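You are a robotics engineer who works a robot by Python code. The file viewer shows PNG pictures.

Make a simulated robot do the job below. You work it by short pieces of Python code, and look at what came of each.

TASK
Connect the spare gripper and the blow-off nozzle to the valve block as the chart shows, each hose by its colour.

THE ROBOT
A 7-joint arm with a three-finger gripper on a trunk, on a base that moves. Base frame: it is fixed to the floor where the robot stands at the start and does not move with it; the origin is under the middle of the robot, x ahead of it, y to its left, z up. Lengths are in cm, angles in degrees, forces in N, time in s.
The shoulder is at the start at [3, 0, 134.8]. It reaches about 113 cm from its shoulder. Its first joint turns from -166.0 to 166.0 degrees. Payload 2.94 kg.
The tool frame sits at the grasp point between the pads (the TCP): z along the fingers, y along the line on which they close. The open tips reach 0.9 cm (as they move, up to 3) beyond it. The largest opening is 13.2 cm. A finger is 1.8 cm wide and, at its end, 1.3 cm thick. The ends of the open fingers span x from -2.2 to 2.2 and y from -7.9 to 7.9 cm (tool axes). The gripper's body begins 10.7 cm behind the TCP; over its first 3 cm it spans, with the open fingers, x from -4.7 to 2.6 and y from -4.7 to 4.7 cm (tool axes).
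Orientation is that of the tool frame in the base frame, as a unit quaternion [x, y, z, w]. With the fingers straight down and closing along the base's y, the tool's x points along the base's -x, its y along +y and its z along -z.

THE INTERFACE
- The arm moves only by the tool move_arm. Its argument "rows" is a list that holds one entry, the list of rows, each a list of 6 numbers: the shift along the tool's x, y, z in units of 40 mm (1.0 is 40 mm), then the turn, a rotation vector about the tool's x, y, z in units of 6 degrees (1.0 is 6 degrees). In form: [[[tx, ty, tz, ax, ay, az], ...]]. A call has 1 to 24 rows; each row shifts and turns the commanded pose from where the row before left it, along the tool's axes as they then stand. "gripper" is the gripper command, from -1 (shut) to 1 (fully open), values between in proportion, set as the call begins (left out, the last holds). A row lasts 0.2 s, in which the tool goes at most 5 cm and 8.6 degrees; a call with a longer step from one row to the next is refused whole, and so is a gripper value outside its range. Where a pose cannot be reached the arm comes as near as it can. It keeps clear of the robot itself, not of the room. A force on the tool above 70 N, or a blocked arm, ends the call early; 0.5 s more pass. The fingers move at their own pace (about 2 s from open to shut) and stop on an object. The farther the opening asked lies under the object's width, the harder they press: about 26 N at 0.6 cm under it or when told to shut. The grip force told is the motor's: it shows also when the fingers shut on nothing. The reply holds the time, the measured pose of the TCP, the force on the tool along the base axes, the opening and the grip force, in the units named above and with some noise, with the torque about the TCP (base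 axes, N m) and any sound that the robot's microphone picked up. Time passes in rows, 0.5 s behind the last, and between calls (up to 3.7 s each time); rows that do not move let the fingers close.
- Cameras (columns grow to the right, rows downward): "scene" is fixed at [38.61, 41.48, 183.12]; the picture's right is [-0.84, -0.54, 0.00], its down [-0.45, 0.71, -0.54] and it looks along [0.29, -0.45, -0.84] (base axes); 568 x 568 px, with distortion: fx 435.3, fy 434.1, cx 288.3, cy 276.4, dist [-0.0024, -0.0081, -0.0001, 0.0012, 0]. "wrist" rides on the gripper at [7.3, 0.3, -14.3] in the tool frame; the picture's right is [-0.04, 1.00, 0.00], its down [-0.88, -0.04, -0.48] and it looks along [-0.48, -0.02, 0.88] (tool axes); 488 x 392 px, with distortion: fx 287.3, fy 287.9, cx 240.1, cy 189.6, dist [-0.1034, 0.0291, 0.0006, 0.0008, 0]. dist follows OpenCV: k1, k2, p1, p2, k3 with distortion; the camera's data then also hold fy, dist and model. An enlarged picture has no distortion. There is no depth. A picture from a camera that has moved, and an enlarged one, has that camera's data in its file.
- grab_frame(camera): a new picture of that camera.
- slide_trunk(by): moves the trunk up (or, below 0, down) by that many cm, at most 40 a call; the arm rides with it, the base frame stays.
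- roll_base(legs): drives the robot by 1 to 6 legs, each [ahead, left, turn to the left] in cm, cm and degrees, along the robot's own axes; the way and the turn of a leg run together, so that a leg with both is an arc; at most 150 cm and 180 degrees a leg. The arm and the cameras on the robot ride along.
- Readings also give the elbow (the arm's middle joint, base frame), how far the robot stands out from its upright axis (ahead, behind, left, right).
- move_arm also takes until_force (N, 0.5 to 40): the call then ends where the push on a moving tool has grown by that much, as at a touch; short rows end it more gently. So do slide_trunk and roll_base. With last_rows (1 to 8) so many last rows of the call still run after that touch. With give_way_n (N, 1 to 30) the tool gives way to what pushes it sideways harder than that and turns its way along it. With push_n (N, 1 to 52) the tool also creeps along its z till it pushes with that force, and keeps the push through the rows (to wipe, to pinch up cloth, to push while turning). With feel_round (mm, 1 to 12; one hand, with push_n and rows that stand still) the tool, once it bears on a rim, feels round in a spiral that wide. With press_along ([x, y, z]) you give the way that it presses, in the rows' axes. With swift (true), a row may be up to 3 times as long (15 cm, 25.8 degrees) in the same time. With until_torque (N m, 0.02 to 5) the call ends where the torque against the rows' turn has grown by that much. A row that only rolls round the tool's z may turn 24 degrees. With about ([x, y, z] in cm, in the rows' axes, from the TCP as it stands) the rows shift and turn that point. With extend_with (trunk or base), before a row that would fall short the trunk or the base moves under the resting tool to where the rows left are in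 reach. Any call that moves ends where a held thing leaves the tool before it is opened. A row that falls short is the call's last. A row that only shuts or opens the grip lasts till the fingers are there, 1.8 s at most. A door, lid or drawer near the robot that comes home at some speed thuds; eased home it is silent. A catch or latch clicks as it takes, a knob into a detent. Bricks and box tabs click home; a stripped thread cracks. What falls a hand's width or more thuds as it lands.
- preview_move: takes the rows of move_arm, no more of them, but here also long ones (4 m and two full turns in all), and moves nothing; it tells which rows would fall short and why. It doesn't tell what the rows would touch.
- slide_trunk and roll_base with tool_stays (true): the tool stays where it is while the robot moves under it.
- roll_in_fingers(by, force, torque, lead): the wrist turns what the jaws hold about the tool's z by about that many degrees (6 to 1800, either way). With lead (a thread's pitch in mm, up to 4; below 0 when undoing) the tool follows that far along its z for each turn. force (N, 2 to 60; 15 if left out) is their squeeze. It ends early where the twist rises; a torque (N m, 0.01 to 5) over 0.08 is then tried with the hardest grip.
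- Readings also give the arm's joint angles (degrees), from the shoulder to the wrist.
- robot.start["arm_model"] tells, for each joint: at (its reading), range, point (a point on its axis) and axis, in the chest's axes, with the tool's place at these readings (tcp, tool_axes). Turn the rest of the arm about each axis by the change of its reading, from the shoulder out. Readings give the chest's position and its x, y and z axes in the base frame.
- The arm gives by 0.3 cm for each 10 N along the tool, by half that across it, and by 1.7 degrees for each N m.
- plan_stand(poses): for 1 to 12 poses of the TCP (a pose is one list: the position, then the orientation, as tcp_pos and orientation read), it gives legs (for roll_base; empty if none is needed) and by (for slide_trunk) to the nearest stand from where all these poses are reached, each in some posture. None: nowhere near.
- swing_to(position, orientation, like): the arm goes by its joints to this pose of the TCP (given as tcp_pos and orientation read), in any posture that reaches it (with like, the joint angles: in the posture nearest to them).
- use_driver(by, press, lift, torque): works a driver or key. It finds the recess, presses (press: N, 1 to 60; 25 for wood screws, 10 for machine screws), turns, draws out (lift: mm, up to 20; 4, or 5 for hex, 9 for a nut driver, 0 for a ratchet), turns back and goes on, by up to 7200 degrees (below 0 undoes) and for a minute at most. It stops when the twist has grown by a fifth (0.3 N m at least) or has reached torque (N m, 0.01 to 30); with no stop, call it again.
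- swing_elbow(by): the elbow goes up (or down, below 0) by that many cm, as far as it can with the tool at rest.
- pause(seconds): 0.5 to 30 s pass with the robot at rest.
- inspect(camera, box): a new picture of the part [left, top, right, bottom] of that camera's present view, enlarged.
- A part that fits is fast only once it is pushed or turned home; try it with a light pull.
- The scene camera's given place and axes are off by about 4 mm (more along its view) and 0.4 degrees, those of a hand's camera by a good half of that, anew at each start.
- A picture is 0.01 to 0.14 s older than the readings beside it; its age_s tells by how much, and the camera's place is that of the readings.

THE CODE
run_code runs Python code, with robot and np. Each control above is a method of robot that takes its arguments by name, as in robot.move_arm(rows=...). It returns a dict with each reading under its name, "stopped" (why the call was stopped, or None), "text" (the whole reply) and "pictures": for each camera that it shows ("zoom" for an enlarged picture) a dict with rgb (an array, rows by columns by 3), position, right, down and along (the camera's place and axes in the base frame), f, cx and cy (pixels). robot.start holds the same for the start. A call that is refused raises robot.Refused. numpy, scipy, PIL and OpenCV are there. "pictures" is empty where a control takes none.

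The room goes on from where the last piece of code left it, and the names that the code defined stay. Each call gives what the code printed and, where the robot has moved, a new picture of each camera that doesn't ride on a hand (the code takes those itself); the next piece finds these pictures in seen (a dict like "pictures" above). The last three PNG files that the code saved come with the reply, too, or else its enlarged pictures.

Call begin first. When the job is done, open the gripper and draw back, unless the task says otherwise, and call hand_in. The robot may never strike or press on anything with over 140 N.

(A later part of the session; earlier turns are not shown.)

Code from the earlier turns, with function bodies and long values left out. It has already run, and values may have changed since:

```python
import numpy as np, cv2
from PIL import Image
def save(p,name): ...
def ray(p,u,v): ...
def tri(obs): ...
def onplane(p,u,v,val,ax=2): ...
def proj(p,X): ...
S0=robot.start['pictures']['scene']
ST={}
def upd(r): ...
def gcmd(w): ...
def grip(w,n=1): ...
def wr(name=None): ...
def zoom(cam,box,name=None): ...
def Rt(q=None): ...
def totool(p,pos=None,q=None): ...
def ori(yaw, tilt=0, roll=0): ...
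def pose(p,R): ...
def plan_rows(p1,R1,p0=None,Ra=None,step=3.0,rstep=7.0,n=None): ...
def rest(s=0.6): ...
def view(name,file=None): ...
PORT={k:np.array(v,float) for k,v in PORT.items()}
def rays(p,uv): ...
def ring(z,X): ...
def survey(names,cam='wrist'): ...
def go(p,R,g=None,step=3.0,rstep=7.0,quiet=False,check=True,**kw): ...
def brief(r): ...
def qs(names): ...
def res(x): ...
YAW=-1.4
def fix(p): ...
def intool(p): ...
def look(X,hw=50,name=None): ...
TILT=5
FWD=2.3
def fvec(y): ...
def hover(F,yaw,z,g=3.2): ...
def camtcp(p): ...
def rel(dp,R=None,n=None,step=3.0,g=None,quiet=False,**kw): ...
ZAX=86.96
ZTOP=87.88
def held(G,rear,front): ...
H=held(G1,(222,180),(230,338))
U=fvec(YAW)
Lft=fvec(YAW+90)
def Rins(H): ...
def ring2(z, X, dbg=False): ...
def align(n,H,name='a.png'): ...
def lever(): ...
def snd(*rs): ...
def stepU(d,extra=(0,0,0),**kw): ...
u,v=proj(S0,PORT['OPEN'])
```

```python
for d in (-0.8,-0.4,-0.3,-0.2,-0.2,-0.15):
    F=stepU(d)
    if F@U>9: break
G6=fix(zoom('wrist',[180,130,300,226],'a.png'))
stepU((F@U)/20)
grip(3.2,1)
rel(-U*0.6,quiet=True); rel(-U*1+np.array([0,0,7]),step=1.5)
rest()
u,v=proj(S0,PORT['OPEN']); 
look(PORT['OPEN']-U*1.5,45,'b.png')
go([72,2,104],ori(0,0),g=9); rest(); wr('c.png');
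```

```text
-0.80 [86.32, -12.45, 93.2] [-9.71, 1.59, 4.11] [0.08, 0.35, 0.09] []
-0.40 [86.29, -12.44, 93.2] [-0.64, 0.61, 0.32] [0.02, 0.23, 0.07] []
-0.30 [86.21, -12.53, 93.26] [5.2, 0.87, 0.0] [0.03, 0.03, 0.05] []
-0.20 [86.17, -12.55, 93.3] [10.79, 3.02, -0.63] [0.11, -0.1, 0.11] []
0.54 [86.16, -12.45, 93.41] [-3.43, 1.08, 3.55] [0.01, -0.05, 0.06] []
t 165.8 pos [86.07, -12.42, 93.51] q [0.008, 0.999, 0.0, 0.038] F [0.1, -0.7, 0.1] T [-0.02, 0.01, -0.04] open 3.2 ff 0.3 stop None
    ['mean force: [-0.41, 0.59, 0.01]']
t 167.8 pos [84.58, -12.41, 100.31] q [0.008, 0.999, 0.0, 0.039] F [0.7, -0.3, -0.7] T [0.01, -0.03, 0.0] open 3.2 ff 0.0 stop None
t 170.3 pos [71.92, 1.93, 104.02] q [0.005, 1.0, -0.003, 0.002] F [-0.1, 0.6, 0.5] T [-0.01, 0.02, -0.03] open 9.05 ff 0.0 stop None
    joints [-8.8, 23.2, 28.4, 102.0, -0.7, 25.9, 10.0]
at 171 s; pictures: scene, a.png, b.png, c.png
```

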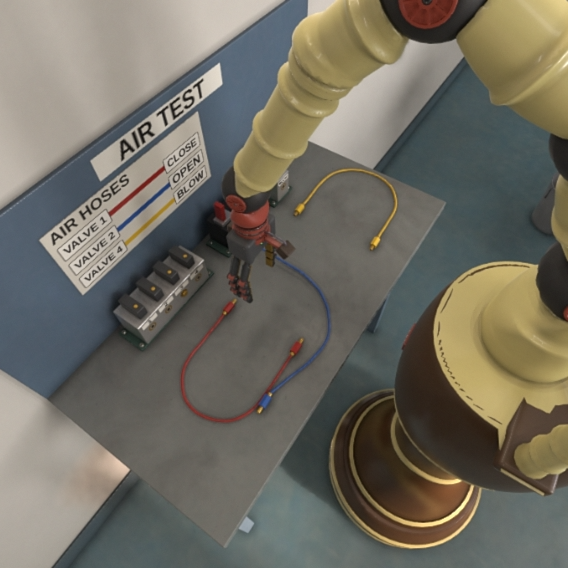

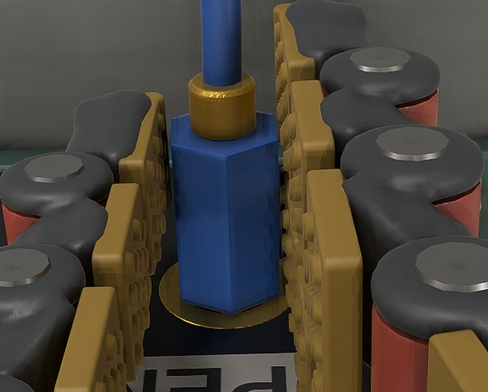

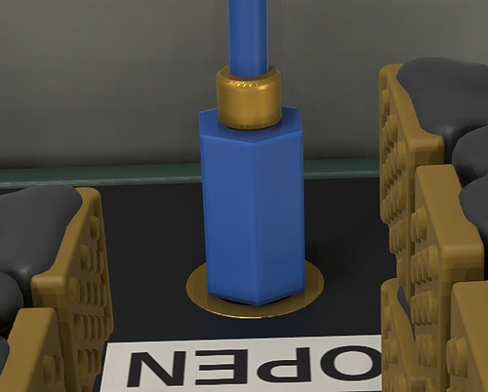

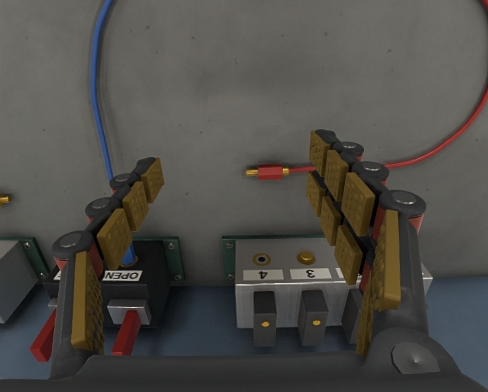

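```python
SZ=zoom('scene',[230,320,330,420],'a.png')
rA=np.array([79.2,5.2,ZAX]); rA=onplane(S0,229.5,307.3,ZAX); print(rA)
go([76,6,100],ori(-45,TILT),g=3.2,quiet=True)
go([79,6.2,92.5],ori(-91.5,TILT)); rest()
wr('b.png'); B1=fix(zoom('wrist',[170,90,310,202],'c.png'))
```

```text
[78.97  5.42 86.96]
t 175.4 pos [78.82, 6.32, 92.44] q [0.718, 0.694, -0.032, 0.03] F [-0.6, 0.0, -0.8] T [-0.02, -0.02, 0.0] open 3.11 ff 0.1 stop None
    joints [-13.9, 41.1, 31.2, 81.5, -10.4, 27.7, 115.4]
at 176 s; pictures: scene, a.png, b.png, c.png
```

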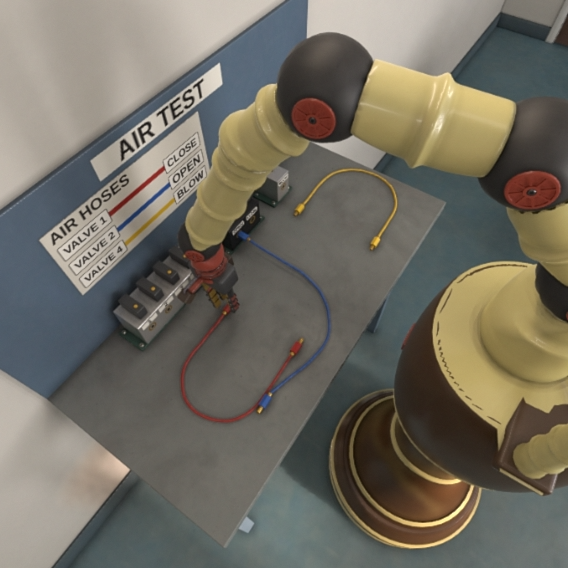

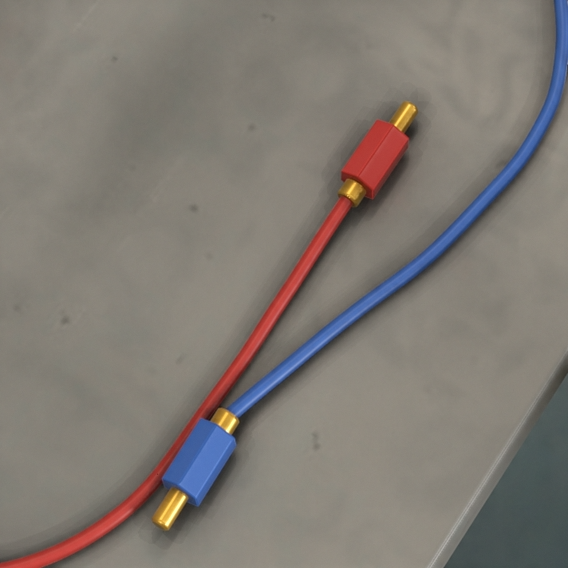

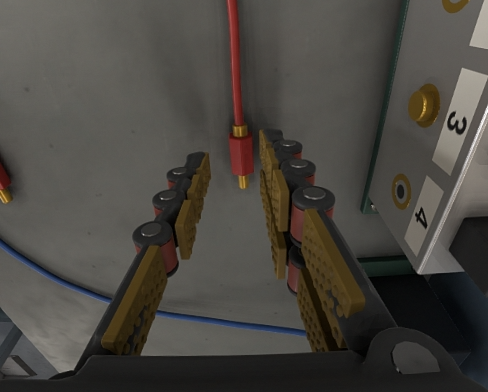

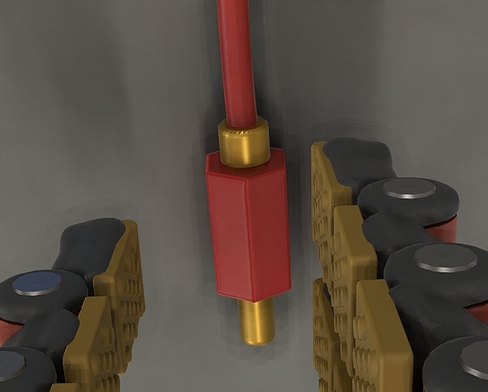

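```python
def aim(B,rear,front,ztop=ZTOP):
    t,Rc=camtcp(B); a=onplane(B,*rear,ztop); b=onplane(B,*front,ztop)
    yw=np.degrees(np.arctan2(*(b-a)[1::-1])); d=b-FWD*fvec(yw)-t; d[2]=0
    f=-Rc.apply([1,0,0]); print('len %.2f yaw %.1f (tool %.1f)'%(np.linalg.norm(b-a),yw,np.degrees(np.arctan2(f[1],f[0]))),'front',b,'shift',d,'tcp',t)
    return d,yw,t
def descend(B,rear,front):
    d,yw,t=aim(B,rear,front)
    rel(d+[0,0,90.0-t[2]],ori(yw,TILT),step=1.0,until_force=6)
    r=rel([0,0,-1.3],step=0.15,until_force=3.5)
    rel([0,0,0.12],quiet=True); rest(0.5); print(ST['tcp_pos'],ST['mean force'])
    return fix(zoom('wrist',[180,120,300,216],'a.png'))
B2=descend(B1,(245,180),(255,302)); print(camtcp(B2)[0])
```

```text
len 2.79 yaw -89.9 (tool -91.9) front [79.24  4.15 87.88] shift [0.4  0.05 0.  ] tcp [78.84  6.4  92.46]
t 177.5 pos [79.37, 6.24, 90.06] q [0.705, 0.708, -0.03, 0.029] F [-0.2, 0.5, -0.2] T [0.01, 0.0, 0.01] open 3.11 ff 0.1 stop None
t 179.8 pos [79.39, 6.28, 89.09] q [0.706, 0.707, -0.03, 0.028] F [0.3, 0.1, 1.0] T [0.0, -0.02, 0.05] open 3.11 ff 0.1 stop stopped in row 9: the force on the tool changed by as much as was asked; the commanded pose now lies on the row's line, as far along as the tool got
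    ["stopped in row 9: the force on the tool changed by as much as was asked; the commanded pose now lies on the row's line, as far along as the tool got"]
[79.33, 6.23, 89.31] [-0.15, -0.14, -0.19]
[79.23  6.27 89.41]
at 181 s; pictures: scene, a.png
```

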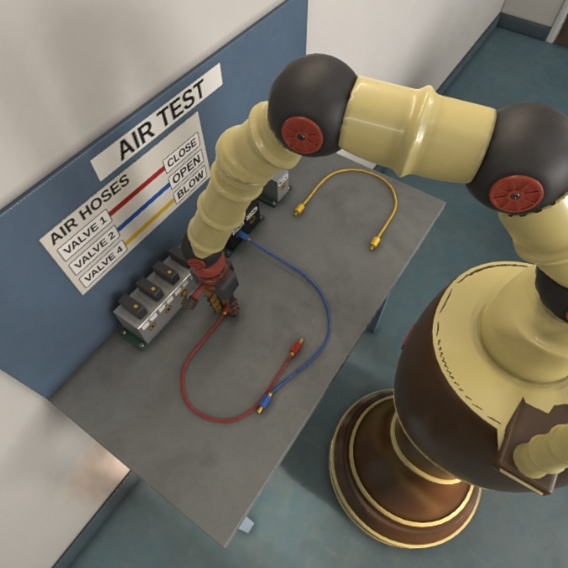

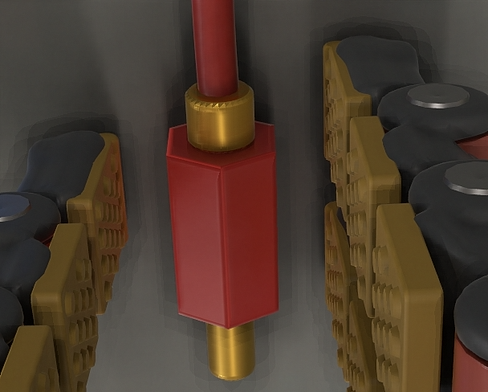

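```python
rel(-fvec(-90)*0.15+[0,0,-0.03],quiet=True)
grip(0.0); rest(.5)
G1=fix(zoom('wrist',[180,120,300,216],'a.png'))
rel([0,0,4],step=1.0); rest()
G2=fix(zoom('wrist',[180,120,300,216],'b.png'))
```

```text
t 182.6 pos [79.36, 6.38, 89.09] q [0.706, 0.707, -0.031, 0.028] F [0.0, -0.3, -0.3] T [0.02, -0.01, 0.0] open 1.83 ff 25.4 stop None
    ['mean force: [0.11, -0.05, -0.16]']
t 184.4 pos [79.32, 6.41, 93.27] q [0.706, 0.707, -0.032, 0.027] F [-0.3, 0.2, 0.1] T [-0.03, -0.04, 0.01] open 1.83 ff 26.0 stop None
at 185 s; pictures: scene, a.png, b.png
```

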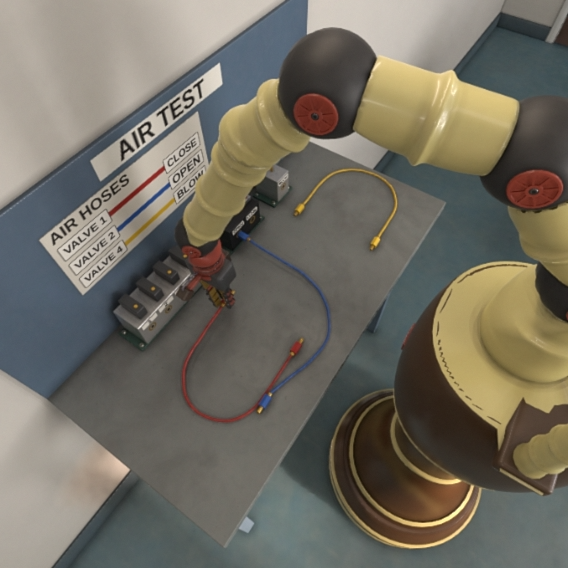

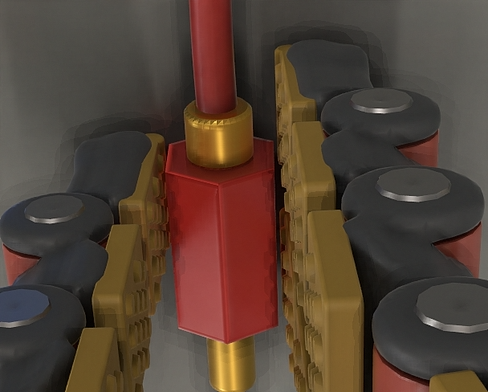

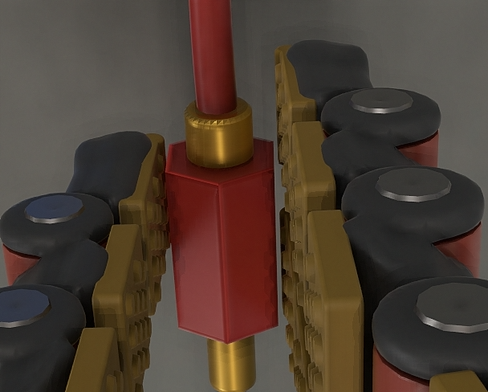

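```python
H=held(G1,(219,185),(226,344))
go([80,8,99],ori(-80,TILT),step=2,rstep=5,quiet=True)
go([81,15,100],ori(-45,TILT),step=2,rstep=5,quiet=True)
save(robot.grab_frame(camera='scene')['pictures']['scene'],'a.png')
go([82,20.9,97],ori(YAW,TILT),step=2,rstep=5)
rest(); G3=fix(zoom('wrist',[180,120,300,216],'b.png'))
```

```text
len 2.833538338421565 {'F': array([-2.14, -0.05,  2.45]), 'ax': array([-1.  , -0.01,  0.08]), 'tip': array([-3.64, -0.07,  2.58])} tcp z 89.22275716759087
t 190.6 pos [81.86, 21.04, 96.9] q [0.013, 0.999, 0.0, 0.043] F [0.7, -0.2, -0.7] T [0.05, -0.03, -0.03] open 1.83 ff 26.0 stop None
    joints [-24.5, 42.3, 26.2, 77.5, -4.4, 29.2, 29.9]
at 191 s; pictures: scene, a.png, b.png
```

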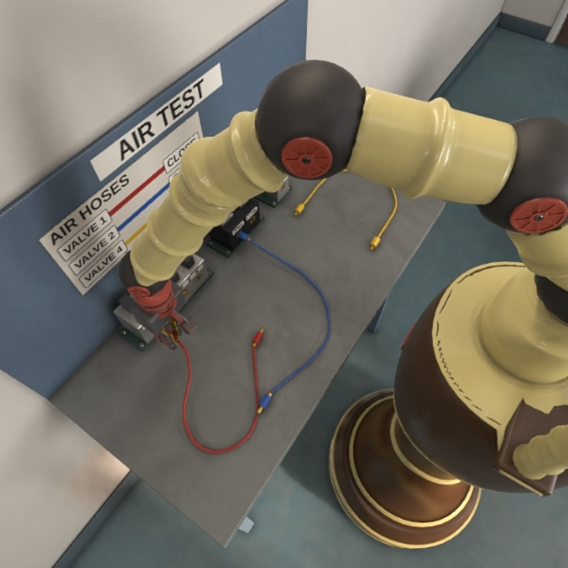

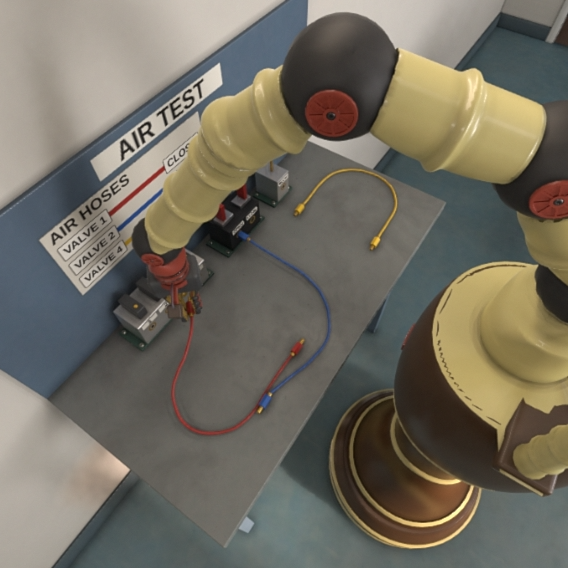

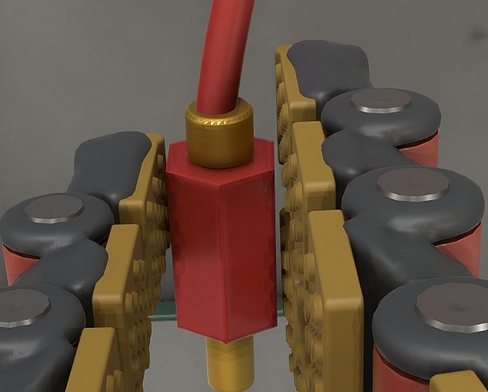

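```python
def align(n,H,name='a.png'):
    rest(0.5); z=look(PORT[n]-U*0.6,42)
    t,Rc=camtcp(z); X,b=ring2(z,PORT[n]); tip=t+Rc.apply(H['tip']); e=X-tip
    e2=PORT[n]-tip; e3=PORT[n]-(np.array(ST['tcp_pos'])+Rc.apply(H['tip']))
    im=np.asarray(z['rgb']).astype(np.uint8).copy()
    for P,c in((X,(255,0,0)),(tip,(0,255,0)),(tip+U*(e@U),(0,255,255))):
        u,v=proj(z,P); cv2.drawMarker(im,(int(round(u)),int(round(v))),c,cv2.MARKER_CROSS,12,1)
    for a in np.linspace(0,6.28,40):
        u,v=proj(z,X+1.14*(np.cos(a)*Lft+np.array([0,0,np.sin(a)]))); cv2.circle(im,(int(round(u)),int(round(v))),1,(255,0,0),-1)
    Image.fromarray(im).save(name)
    up=0.4*e[2]+0.3*e2[2]+0.3*e3[2]
    print('fit',np.round(b,2),'gap %.2f/%.2f left %.2f up %.2f/%.2f/%.2f'%(e@U,e3@U,e@Lft,e[2],e2[2],e3[2]),'axis',Rc.apply(H['ax']))
    return np.array([(e@U+e3@U)/2,e@Lft,up])
def approach(n,H):
    Ri=Rins(H)
    go(PORT[n]-U*1.1-Ri.apply(H['tip'])+[0,0,0.05],Ri,step=1.5,until_force=8)
    e=align(n,H,'a.png')
    rel(Lft*e[1]+[0,0,e[2]]+U*(e[0]-0.45),quiet=True,step=0.3)
    return align(n,H,'b.png')
e=approach('v1',H)
```

```text
t 193.6 pos [84.75, 20.75, 93.54] q [0.006, 0.999, 0.0, 0.045] F [0.6, -0.5, -0.4] T [0.0, -0.01, -0.01] open 1.83 ff 26.5 stop None
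    joints [-23.3, 48.4, 25.2, 71.9, -4.0, 29.4, 27.5]
fit [606.97  -0.04   0.02] gap 1.03/0.96 left -0.01 up 0.04/0.02/-0.14 axis [ 1.   -0.03  0.01]
fit [532.74  -0.06   0.06] gap 0.50/0.55 left 0.07 up 0.05/-0.01/0.11 axis [ 1.   -0.02  0.01]
at 195 s; pictures: scene, a.png, b.png
```

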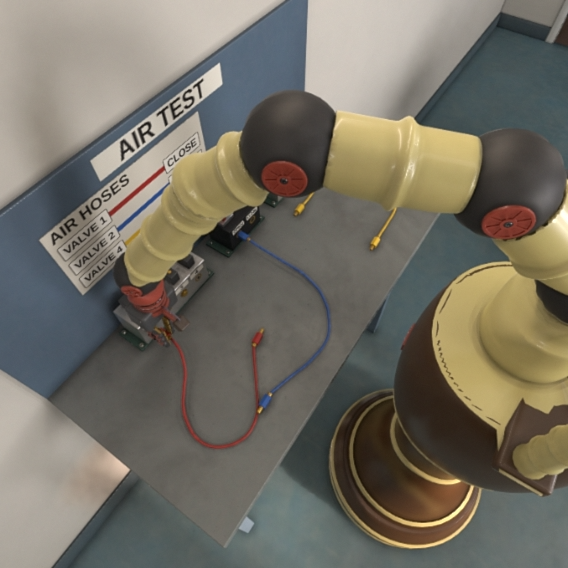

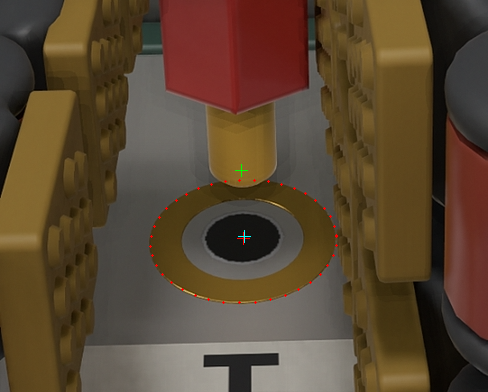

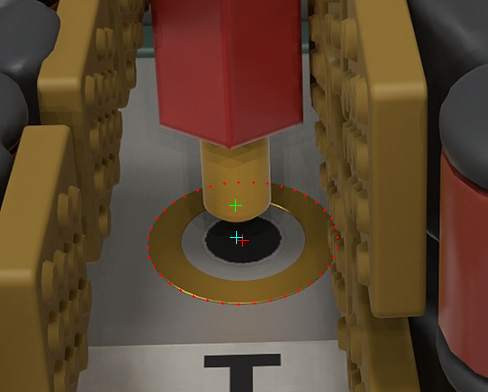

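```python
def enter(n,H,e):
    r=rel(U*(e[0]+1.0)+Lft*e[1]*0.7+[0,0,e[2]*0.5],step=0.12,until_force=6)
    e=align(n,H,'a.png'); print(ST['mean force']); return e
def stepU(d,extra=(0,0,0),**kw):
    r1=rel(U*d+np.array(extra,float),step=0.1,quiet=True,**kw); r=rest(0.5); s=snd(r1,r)
    ST['snap']=ST.get('snap',False) or any('snap' in l for l in s)
    print('%.2f'%d,r['tcp_pos'],r['mean force'],r['ft_torque'],s); return np.array(r['mean force'])
def side(F): return np.clip((F@Lft)*0.015,-.08,.08)*Lft+np.array([0,0,np.clip(F[2]*0.02,-.1,.1)])
def push(fmax=19,nmax=8):
    F=np.array(ST['mean force'])
    for i in range(nmax):
        F=stepU(0.25,side(F))
        if -F@U>fmax or ST['snap']: break
    return F
ST['snap']=False
e=enter('v1',H,e)
if e[0]<-0.4:
    push(); align('v1',H,'b.png')
```

```text
t 198.4 pos [86.53, 20.78, 93.32] q [0.004, 0.999, -0.003, 0.038] F [-3.1, 0.3, -4.2] T [0.01, 0.21, 0.01] open 1.83 ff 25.8 stop None
fit [364.71  -0.04   0.02] gap -0.87/-0.77 left 0.04 up 0.11/0.09/0.10 axis [ 1.   -0.02 -0.01]
[-2.86, 0.28, -4.55]
0.25 [86.79, 20.7, 93.29] [-5.27, 0.0, -1.83] [0.0, 0.19, -0.05] []
0.25 [86.9, 20.9, 93.26] [-9.23, 0.93, 1.89] [0.02, 0.12, -0.02] []
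0.25 [86.93, 20.83, 93.28] [-11.76, 0.32, 1.26] [-0.03, 0.23, -0.04] []
0.25 [87.28, 20.74, 93.17] [-12.09, 0.66, 2.36] [0.03, 0.21, 0.01] ['heard: snap']
fit [261.55  -0.02   0.1 ] gap -1.52/-1.52 left 0.03 up 0.21/0.11/0.26 axis [ 1.   -0.02 -0.01]
at 204 s; pictures: scene, a.png, b.png
```

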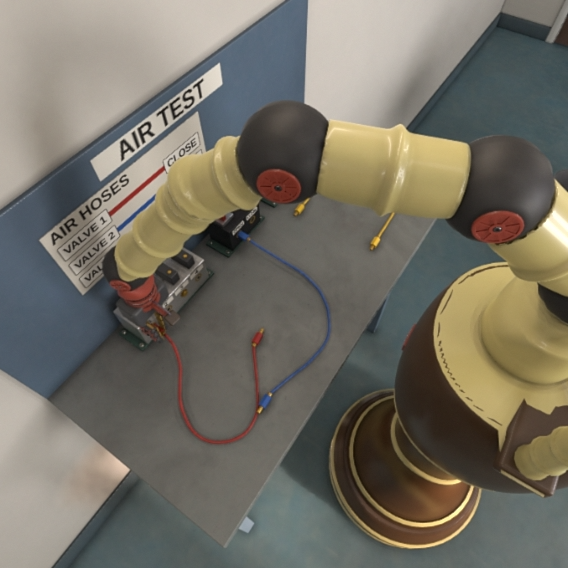

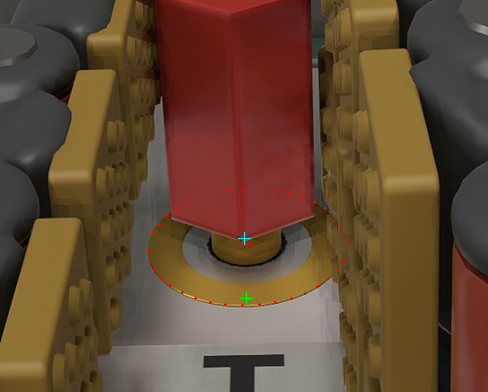

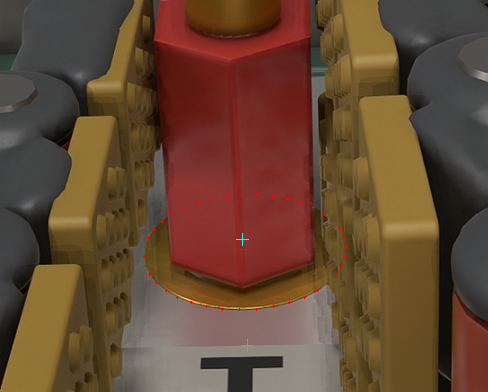

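```python
def finish(n):
    F=np.array(ST['mean force'])
    for i in range(2):
        if -F@U>16: break
        F=stepU(0.25,side(F))
    F=stepU((F@U)/22,(0,0,-0.1))
    for i in range(6):
        F=stepU(-0.17,side(F))
        if F@U>8: break
    look(PORT[n]-U*1.0,45,'a.png')
    stepU((F@U)/22)
    grip(3.2,1)
    rel(-U*0.6,quiet=True,until_force=8); rel(-U*1+np.array([0,0,7]),step=1.5,until_force=8)
    rest(); look(PORT[n]-U*1.5,45,'b.png')
finish('v1')
SZ=zoom('scene',[210,320,330,440],'c.png')
```

```text
0.25 [87.3, 20.74, 93.19] [-15.69, 1.2, 1.86] [-0.04, 0.32, 0.05] []
0.25 [87.32, 20.74, 93.2] [-20.48, 0.93, 3.16] [0.03, 0.38, 0.11] []
-0.93 [87.28, 20.73, 93.16] [-3.39, 0.47, 0.06] [0.06, 0.18, 0.12] []
-0.17 [87.27, 20.73, 93.16] [2.3, -0.25, -5.42] [0.03, 0.17, 0.07] []
-0.17 [87.25, 20.74, 93.14] [4.5, -1.2, -5.13] [-0.05, 0.06, -0.01] []
-0.17 [87.23, 20.75, 93.13] [7.1, -1.62, -4.49] [-0.05, 0.01, -0.05] []
-0.17 [87.2, 20.76, 93.19] [9.44, -1.53, -3.79] [-0.07, -0.07, -0.05] []
0.43 [87.21, 20.75, 93.21] [2.83, -0.31, 0.21] [-0.05, -0.07, -0.04] []
t 216.8 pos [87.07, 20.71, 93.11] q [0.005, 0.999, -0.002, 0.047] F [0.0, -0.2, -0.3] T [-0.01, -0.02, -0.03] open 3.16 ff 0.0 stop None
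    ['mean force: [1.1, 0.13, 0.47]']
t 220.6 pos [85.5, 20.73, 100.24] q [0.005, 0.999, -0.002, 0.047] F [0.1, 1.0, -0.2] T [0.01, 0.01, -0.05] open 3.16 ff 0.0 stop None
at 221 s; pictures: scene, a.png, b.png, c.png
```

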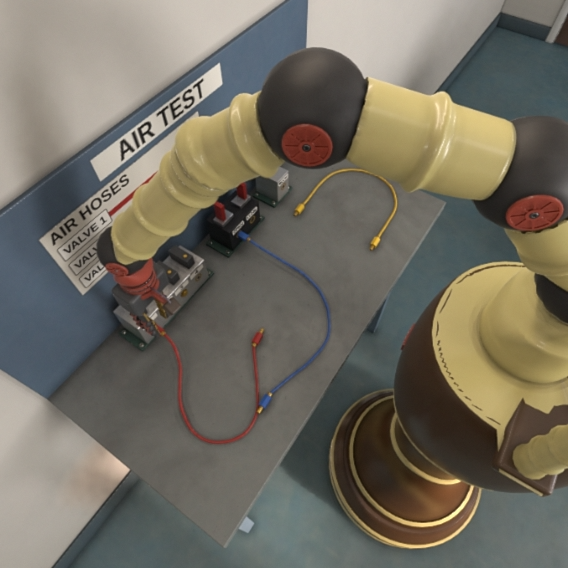

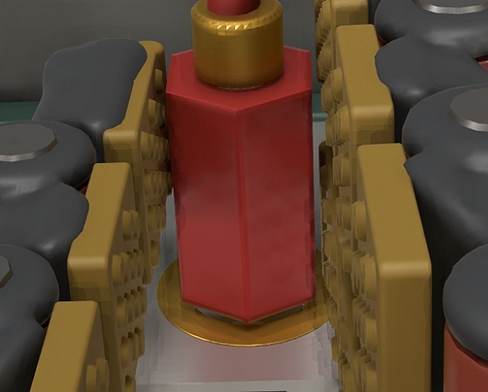

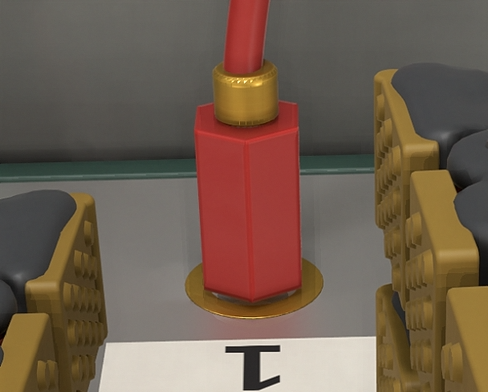

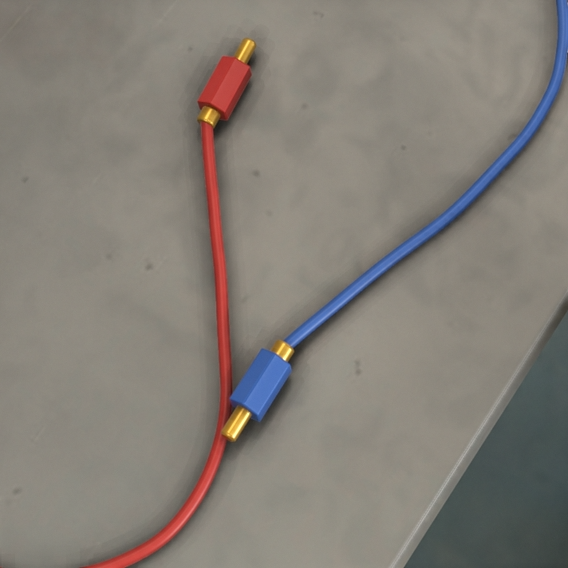

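```python
rB=onplane(S0,210+224*120/568,320+88*120/568,ZAX); print(rB)
go([76,15,102],ori(-30,TILT),quiet=True)
go([rB[0],rB[1]+0.9,98],ori(-91,TILT),g=3.2,quiet=True)
go([rB[0],rB[1]+0.9,92.5],ori(-91,TILT)); rest()
wr('b.png'); B1=fix(zoom('wrist',[170,90,310,202],'c.png'))
```

```text
[68.22  8.72 86.96]
t 226.3 pos [68.14, 9.8, 92.43] q [0.712, 0.701, -0.031, 0.031] F [0.3, -1.0, -0.7] T [-0.03, -0.01, -0.01] open 3.16 ff 0.1 stop None
    joints [-20.5, 30.6, 41.0, 91.3, -14.2, 19.1, 125.0]
at 227 s; pictures: scene, b.png, c.png
```

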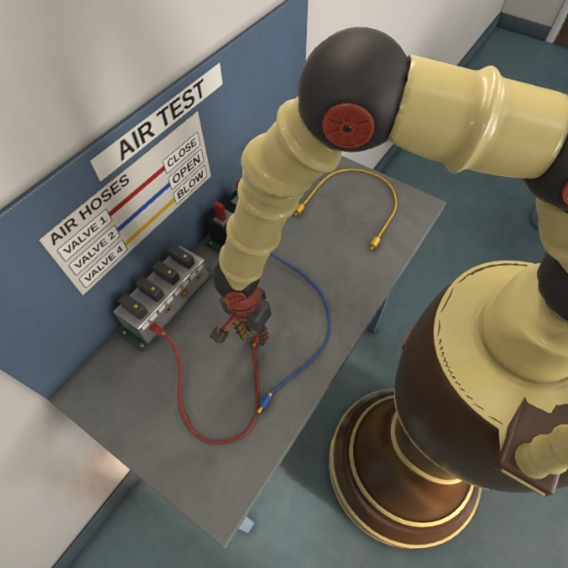

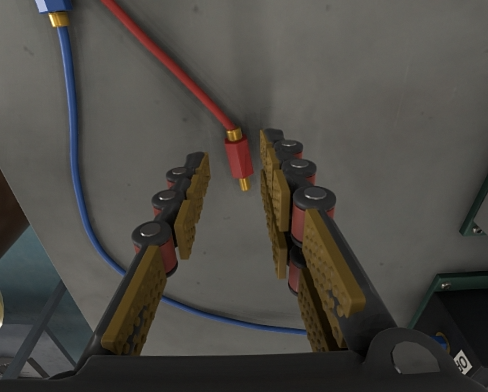

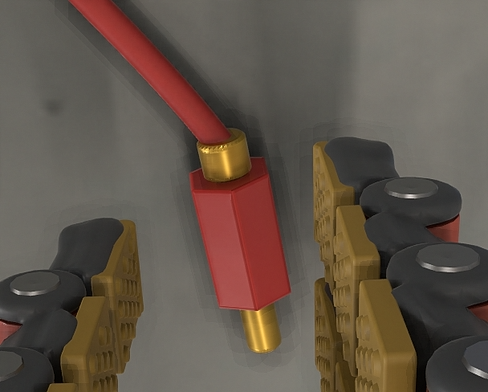

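```python
B2=descend(B1,(231,191),(255,310)); print(camtcp(B2)[0],ST['joint angles'])
```

```text
len 2.80 yaw -83.2 (tool -91.0) front [68.53  7.23 87.88] shift [ 0.15 -0.17  0.  ] tcp [68.1   9.69 92.53]
t 228.8 pos [68.4, 9.39, 90.04] q [0.665, 0.746, -0.029, 0.033] F [0.1, 0.0, 0.1] T [-0.01, -0.03, 0.0] open 3.16 ff 0.0 stop None
t 231.1 pos [68.33, 9.49, 89.18] q [0.665, 0.746, -0.028, 0.033] F [-0.3, 0.9, 0.7] T [0.03, -0.02, -0.03] open 3.16 ff 0.3 stop stopped in row 9: the force on the tool changed by as much as was asked; the commanded pose now lies on the row's line, as far along as the tool got
    ["stopped in row 9: the force on the tool changed by as much as was asked; the commanded pose now lies on the row's line, as far along as the tool got"]
[68.3, 9.38, 89.23] [-0.42, -0.57, 0.13]
[68.27  9.43 89.27] [-20.3, 34.1, 42.2, 89.0, -17.3, 16.3, 120.4]
at 232 s; pictures: scene, a.png
```

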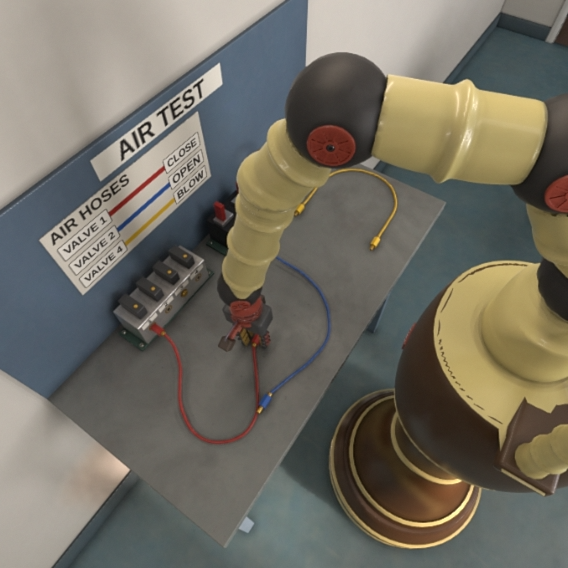

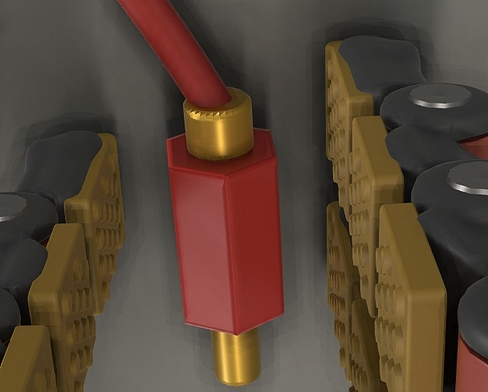

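```python
def take(back):
    f=-Rt().apply([1,0,0]); f[2]=0
    if abs(back)>0.02: rel(-f*back,quiet=True)
    grip(0.0); rest(.5)
    G1=fix(zoom('wrist',[180,120,300,216],'a.png'))
    rel([0,0,4],step=1.0); rest()
    fix(zoom('wrist',[180,120,300,216],'b.png')); return G1
G1=take(0.13)
```

```text
t 233.6 pos [68.19, 9.53, 89.32] q [0.665, 0.746, -0.03, 0.032] F [0.4, 0.1, 0.6] T [-0.01, 0.0, 0.01] open 1.82 ff 25.7 stop None
    ['mean force: [0.05, 0.06, -0.16]']
t 235.4 pos [68.33, 9.35, 93.25] q [0.665, 0.746, -0.03, 0.032] F [0.3, -0.7, -0.2] T [-0.02, -0.02, 0.02] open 1.82 ff 25.8 stop None
at 236 s; pictures: scene, a.png, b.png
```

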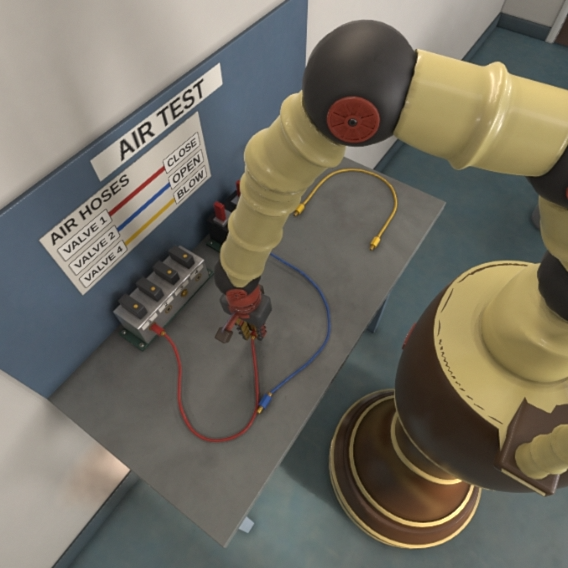

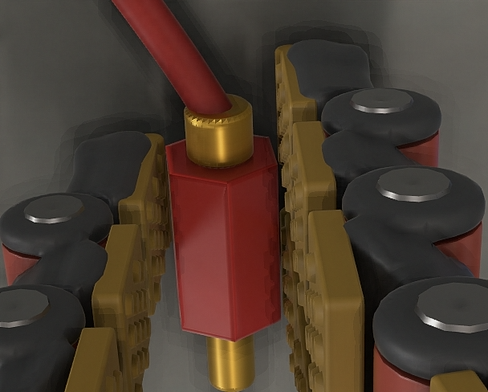

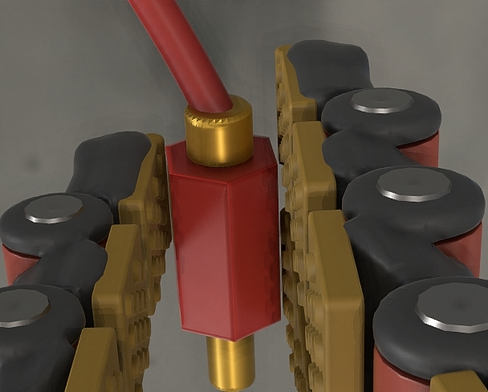

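```python
H=held(G1,(222,183),(230.5,342))
go([70,6,100],ori(-75,TILT),step=2,rstep=5,quiet=True)
go([74,-4,101],ori(-50,TILT),step=2,rstep=5,quiet=True)
go([78,-14,100],ori(-20,TILT),step=2,rstep=5)
go([81,-18.4,97],ori(YAW,TILT),step=1.5,rstep=5)
rest(); G3=fix(zoom('wrist',[180,120,300,216],'c.png'))
e=approach('CLOSE',H)
```

```text
len 2.8487807375564884 {'F': array([-2.16,  0.02,  2.54]), 'ax': array([-1.  , -0.  ,  0.09]), 'tip': array([-3.65,  0.01,  2.67])} tcp z 89.29908048153463
t 241.3 pos [78.18, -14.11, 100.15] q [0.174, 0.984, -0.009, 0.043] F [-0.1, 0.2, -1.6] T [0.04, 0.0, 0.05] open 1.82 ff 25.1 stop None
    joints [7.9, 29.2, 30.9, 92.5, -3.0, 22.2, 15.0]
t 242.9 pos [80.89, -18.38, 96.96] q [0.013, 0.999, 0.001, 0.043] F [0.6, -0.3, -0.3] T [0.0, 0.02, 0.0] open 1.82 ff 25.9 stop None
    joints [12.5, 35.9, 29.9, 86.0, 3.2, 23.1, -13.9]
t 245.7 pos [83.64, -18.56, 93.51] q [0.007, 0.999, -0.001, 0.045] F [0.1, 0.0, 0.5] T [0.03, 0.0, -0.01] open 1.82 ff 25.8 stop None
    joints [11.9, 42.1, 29.0, 80.1, 2.2, 23.4, -12.9]
fit [342.01  -0.14   0.14] gap 1.16/1.14 left 0.05 up -0.02/-0.16/-0.05 axis [ 1.   -0.02  0.  ]
fit [306.32  -0.06   0.  ] gap 0.43/0.35 left 0.05 up -0.02/-0.02/-0.07 axis [ 1.   -0.02  0.  ]
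at 248 s; pictures: scene, c.png, a.png, b.png
```

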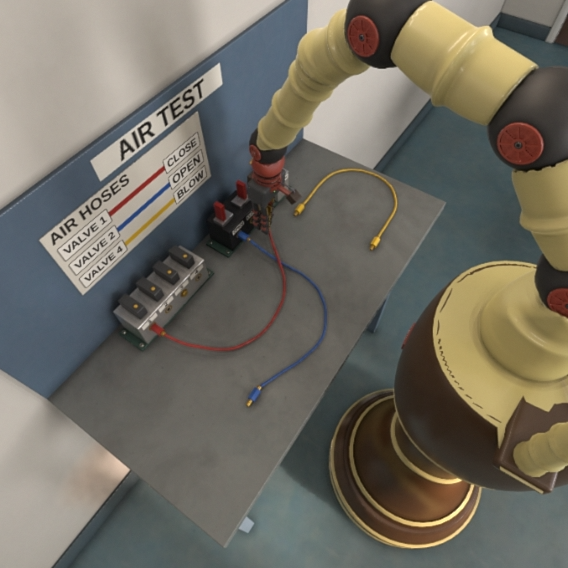

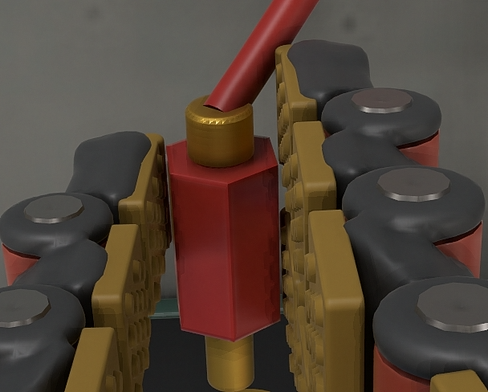

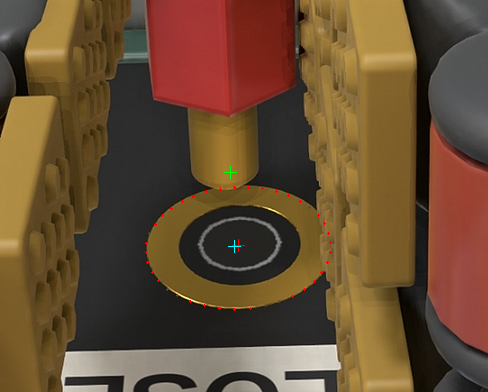

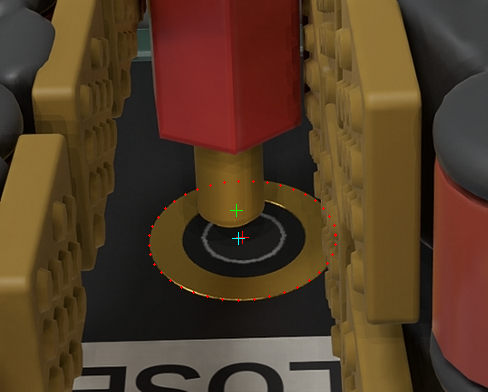

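```python
ST['snap']=False
e[1]=0.14
e=enter('CLOSE',H,e)
if e[0]<-0.4:
    push(); align('CLOSE',H,'b.png')
```

```text
t 250.6 pos [85.64, -18.5, 93.41] q [0.008, 0.999, -0.001, 0.04] F [-3.9, 0.7, -1.1] T [0.03, 0.16, 0.02] open 1.82 ff 25.5 stop None
fit [250.38   0.08  -0.02] gap -0.76/-0.86 left -0.06 up 0.07/0.09/0.08 axis [ 1.   -0.02 -0.  ]
[-2.92, 1.09, -1.58]
0.25 [85.7, -18.47, 93.29] [-4.75, -0.25, -1.2] [0.0, 0.17, 0.03] []
0.25 [85.86, -18.5, 93.25] [-9.19, 0.53, 2.68] [0.01, 0.12, 0.01] []
0.25 [85.9, -18.51, 93.26] [-12.33, 0.52, 1.44] [0.02, 0.23, 0.01] []
0.25 [86.12, -18.42, 93.39] [-12.02, -0.28, 2.16] [0.03, 0.23, -0.01] ['heard: snap']
fit [246.1    0.    -0.16] gap -1.40/-1.33 left -0.08 up 0.07/0.23/0.12 axis [ 1.   -0.02 -0.01]
at 257 s; pictures: scene, a.png, b.png
```

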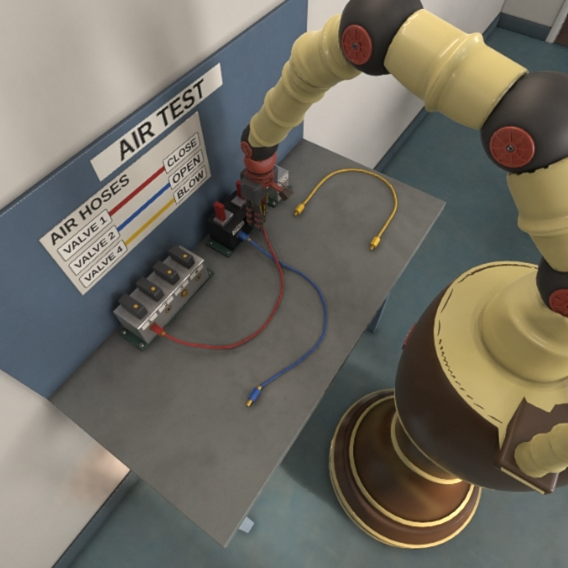

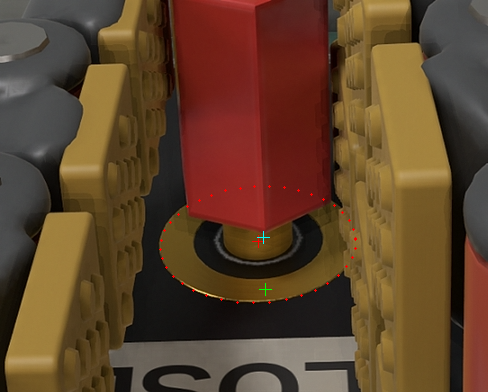

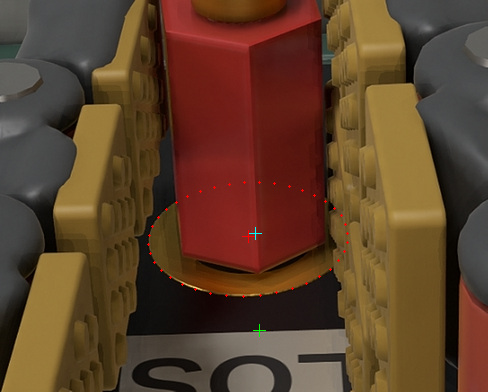

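```python
finish('CLOSE')
bB=onplane(S0,254.5,395.5,ZAX); print(bB)
go([74,-5,106],ori(20,TILT),quiet=True)
r=upd(robot.slide_trunk(by=0.0)) if False else None
print(ST['joint angles'],ST['trunk travel left (down, up)'])
print(robot.preview_move(rows=[plan_rows([bB[0],bB[1]-0.9,89.2],ori(90,TILT),n=20)])['text'])
```

```text
0.25 [86.13, -18.42, 93.4] [-14.2, -0.29, 2.43] [0.0, 0.26, 0.08] []
0.25 [86.15, -18.42, 93.42] [-18.14, -0.87, 2.86] [-0.04, 0.4, 0.05] []
-0.82 [86.12, -18.44, 93.38] [-4.16, 1.89, -0.69] [0.11, 0.24, 0.14] []
-0.17 [86.1, -18.43, 93.37] [0.06, 0.1, -3.32] [0.05, 0.22, 0.1] []
-0.17 [86.09, -18.42, 93.36] [2.72, -0.62, -2.94] [0.04, 0.08, 0.03] []
-0.17 [86.07, -18.42, 93.34] [5.36, -0.94, -1.96] [0.03, -0.03, 0.0] []
-0.17 [86.17, -18.58, 93.34] [8.36, 1.79, -3.21] [0.07, -0.02, 0.06] []
0.38 [86.18, -18.57, 93.35] [3.72, 0.25, -1.42] [-0.01, 0.02, 0.02] []
t 267.9 pos [85.99, -18.4, 93.2] q [0.009, 0.999, 0.001, 0.046] F [0.4, 0.0, -1.2] T [0.0, -0.02, -0.02] open 3.18 ff 0.0 stop None
    ['mean force: [1.09, 0.11, -0.17]']
t 272.1 pos [84.41, -18.34, 100.17] q [0.008, 0.999, 0.001, 0.047] F [0.9, 0.1, -0.6] T [0.0, 0.0, 0.0] open 3.18 ff 0.1 stop None
[60.9  20.46 86.96]
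[-0.1, 18.5, 31.9, 100.5, 3.8, 24.3, -23.0] [-41.2, 12.8]
every row is in reach
at 275 s; pictures: scene, a.png, b.png
```

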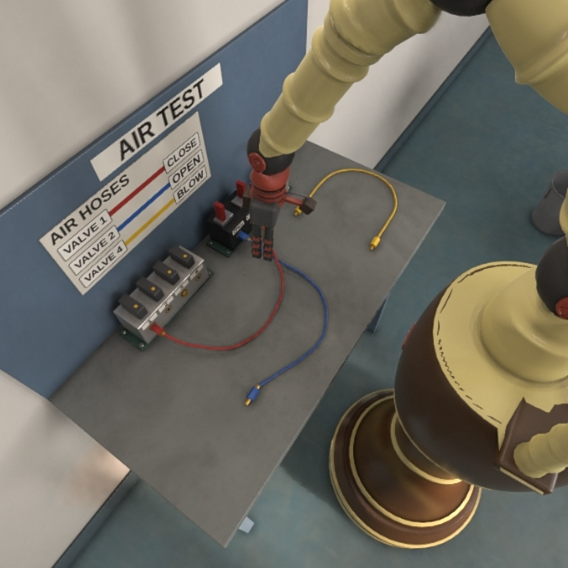

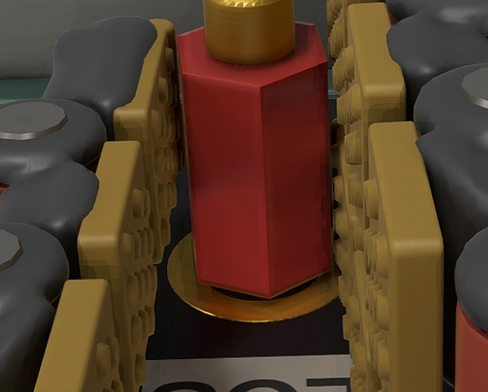

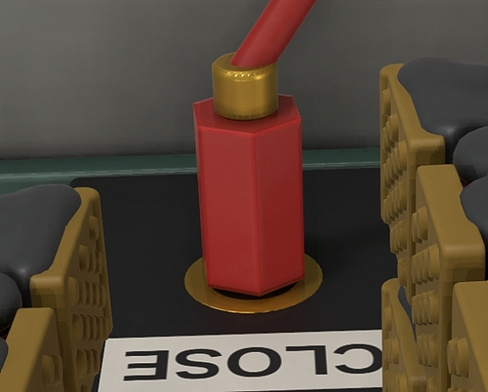

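```python
r=upd(robot.slide_trunk(by=-9,tool_stays=True)); brief(r); print(r['joint angles'])
bB=onplane(S0,251.8,394,ZAX); print(bB)
go([bB[0],bB[1]-0.9,100],ori(90,TILT),g=3.2,quiet=True)
go([bB[0],bB[1]-0.9,92.5],ori(90,TILT)); rest()
wr('b.png'); B1=fix(zoom('wrist',[170,90,310,202],'c.png'))
```

```text
t 277.2 pos [74.21, -4.74, 106.28] q [-0.171, 0.984, 0.006, 0.042] F [0.0, 0.0, 0.1] T [-0.02, -0.03, -0.01] open 3.18 ff 0.2 stop None
[-0.1, 10.3, 29.8, 101.1, 2.9, 34.0, -21.8]
[61.6  20.51 86.96]
t 281.2 pos [61.58, 19.55, 92.37] q [-0.706, 0.707, 0.033, 0.03] F [-0.6, 0.6, 0.3] T [0.04, -0.01, -0.01] open 3.18 ff 0.1 stop None
    joints [-29.3, 16.4, 41.2, 100.8, 13.8, 19.5, -73.6]
at 282 s; pictures: scene, b.png, c.png
```

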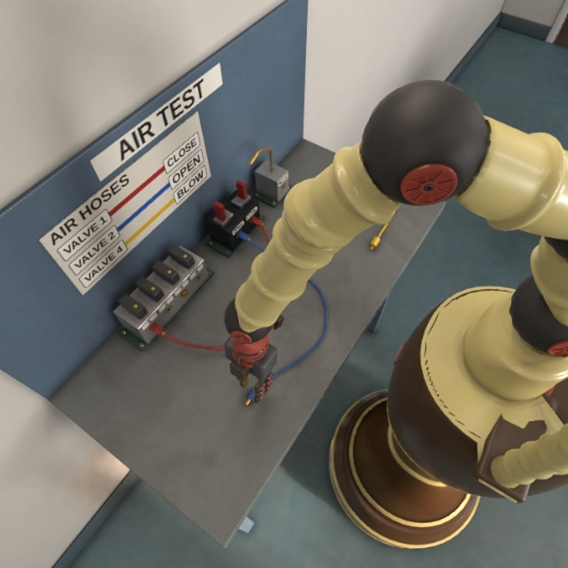

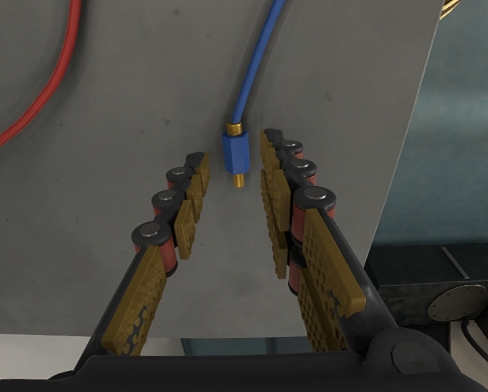

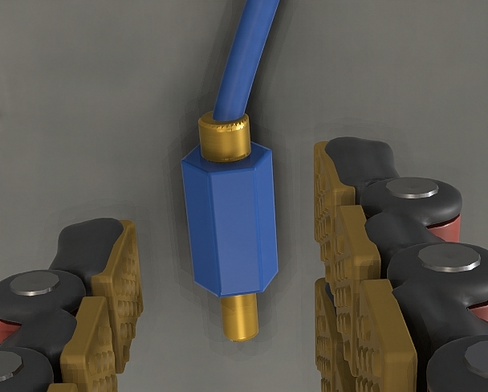

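```python
B2=descend(B1,(226.5,172),(237,296)); print(camtcp(B2)[0],ST['joint angles'])
```

```text
len 2.80 yaw 91.7 (tool 90.1) front [61.43 21.65 87.88] shift [-0.06 -0.28  0.  ] tcp [61.57 19.63 92.39]
t 284.0 pos [61.61, 19.37, 90.12] q [0.719, -0.694, -0.029, -0.033] F [-1.3, 0.1, -0.3] T [-0.03, 0.04, 0.0] open 3.18 ff 0.0 stop None
t 286.3 pos [61.65, 19.5, 89.22] q [0.718, -0.695, -0.029, -0.032] F [-0.2, 0.2, -0.4] T [-0.01, -0.01, 0.02] open 3.18 ff 0.0 stop stopped in row 9: the force on the tool changed by as much as was asked; the commanded pose now lies on the row's line, as far along as the tool got
    ["stopped in row 9: the force on the tool changed by as much as was asked; the commanded pose now lies on the row's line, as far along as the tool got"]
[61.65, 19.45, 89.27] [-0.18, -0.09, 0.17]
[61.53 19.47 89.28] [-29.3, 19.1, 43.5, 98.8, 15.4, 16.3, -77.2]
at 287 s; pictures: scene, a.png
```

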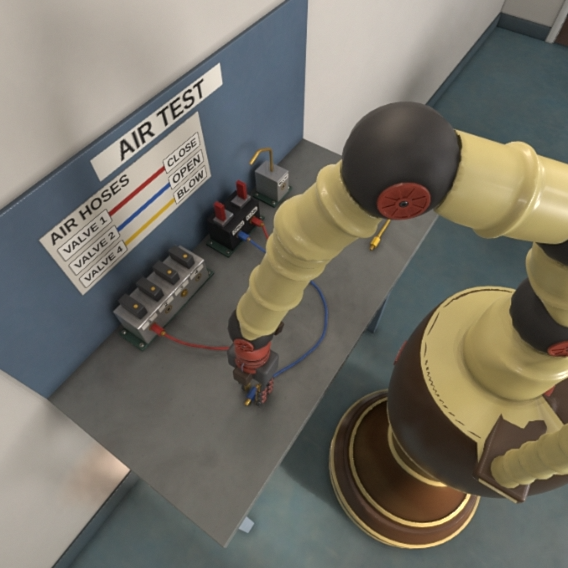

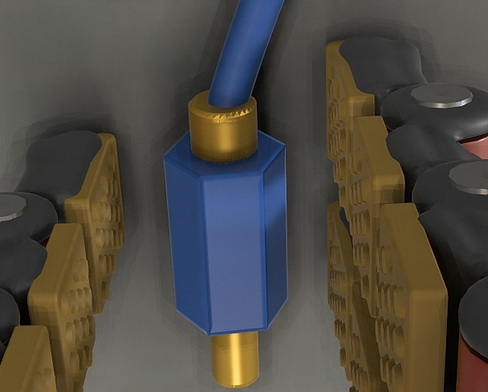

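```python
G1=take(0.1)
```

```text
t 288.8 pos [61.67, 19.27, 89.17] q [0.718, -0.695, -0.029, -0.031] F [-0.1, 0.9, -0.1] T [0.04, 0.01, -0.01] open 1.81 ff 25.3 stop None
    ['mean force: [0.26, -0.12, 0.12]']
t 290.6 pos [61.6, 19.24, 93.28] q [0.718, -0.695, -0.029, -0.031] F [0.5, 0.9, -1.3] T [0.01, -0.01, 0.0] open 1.81 ff 26.1 stop None
at 291 s; pictures: scene, a.png, b.png
```

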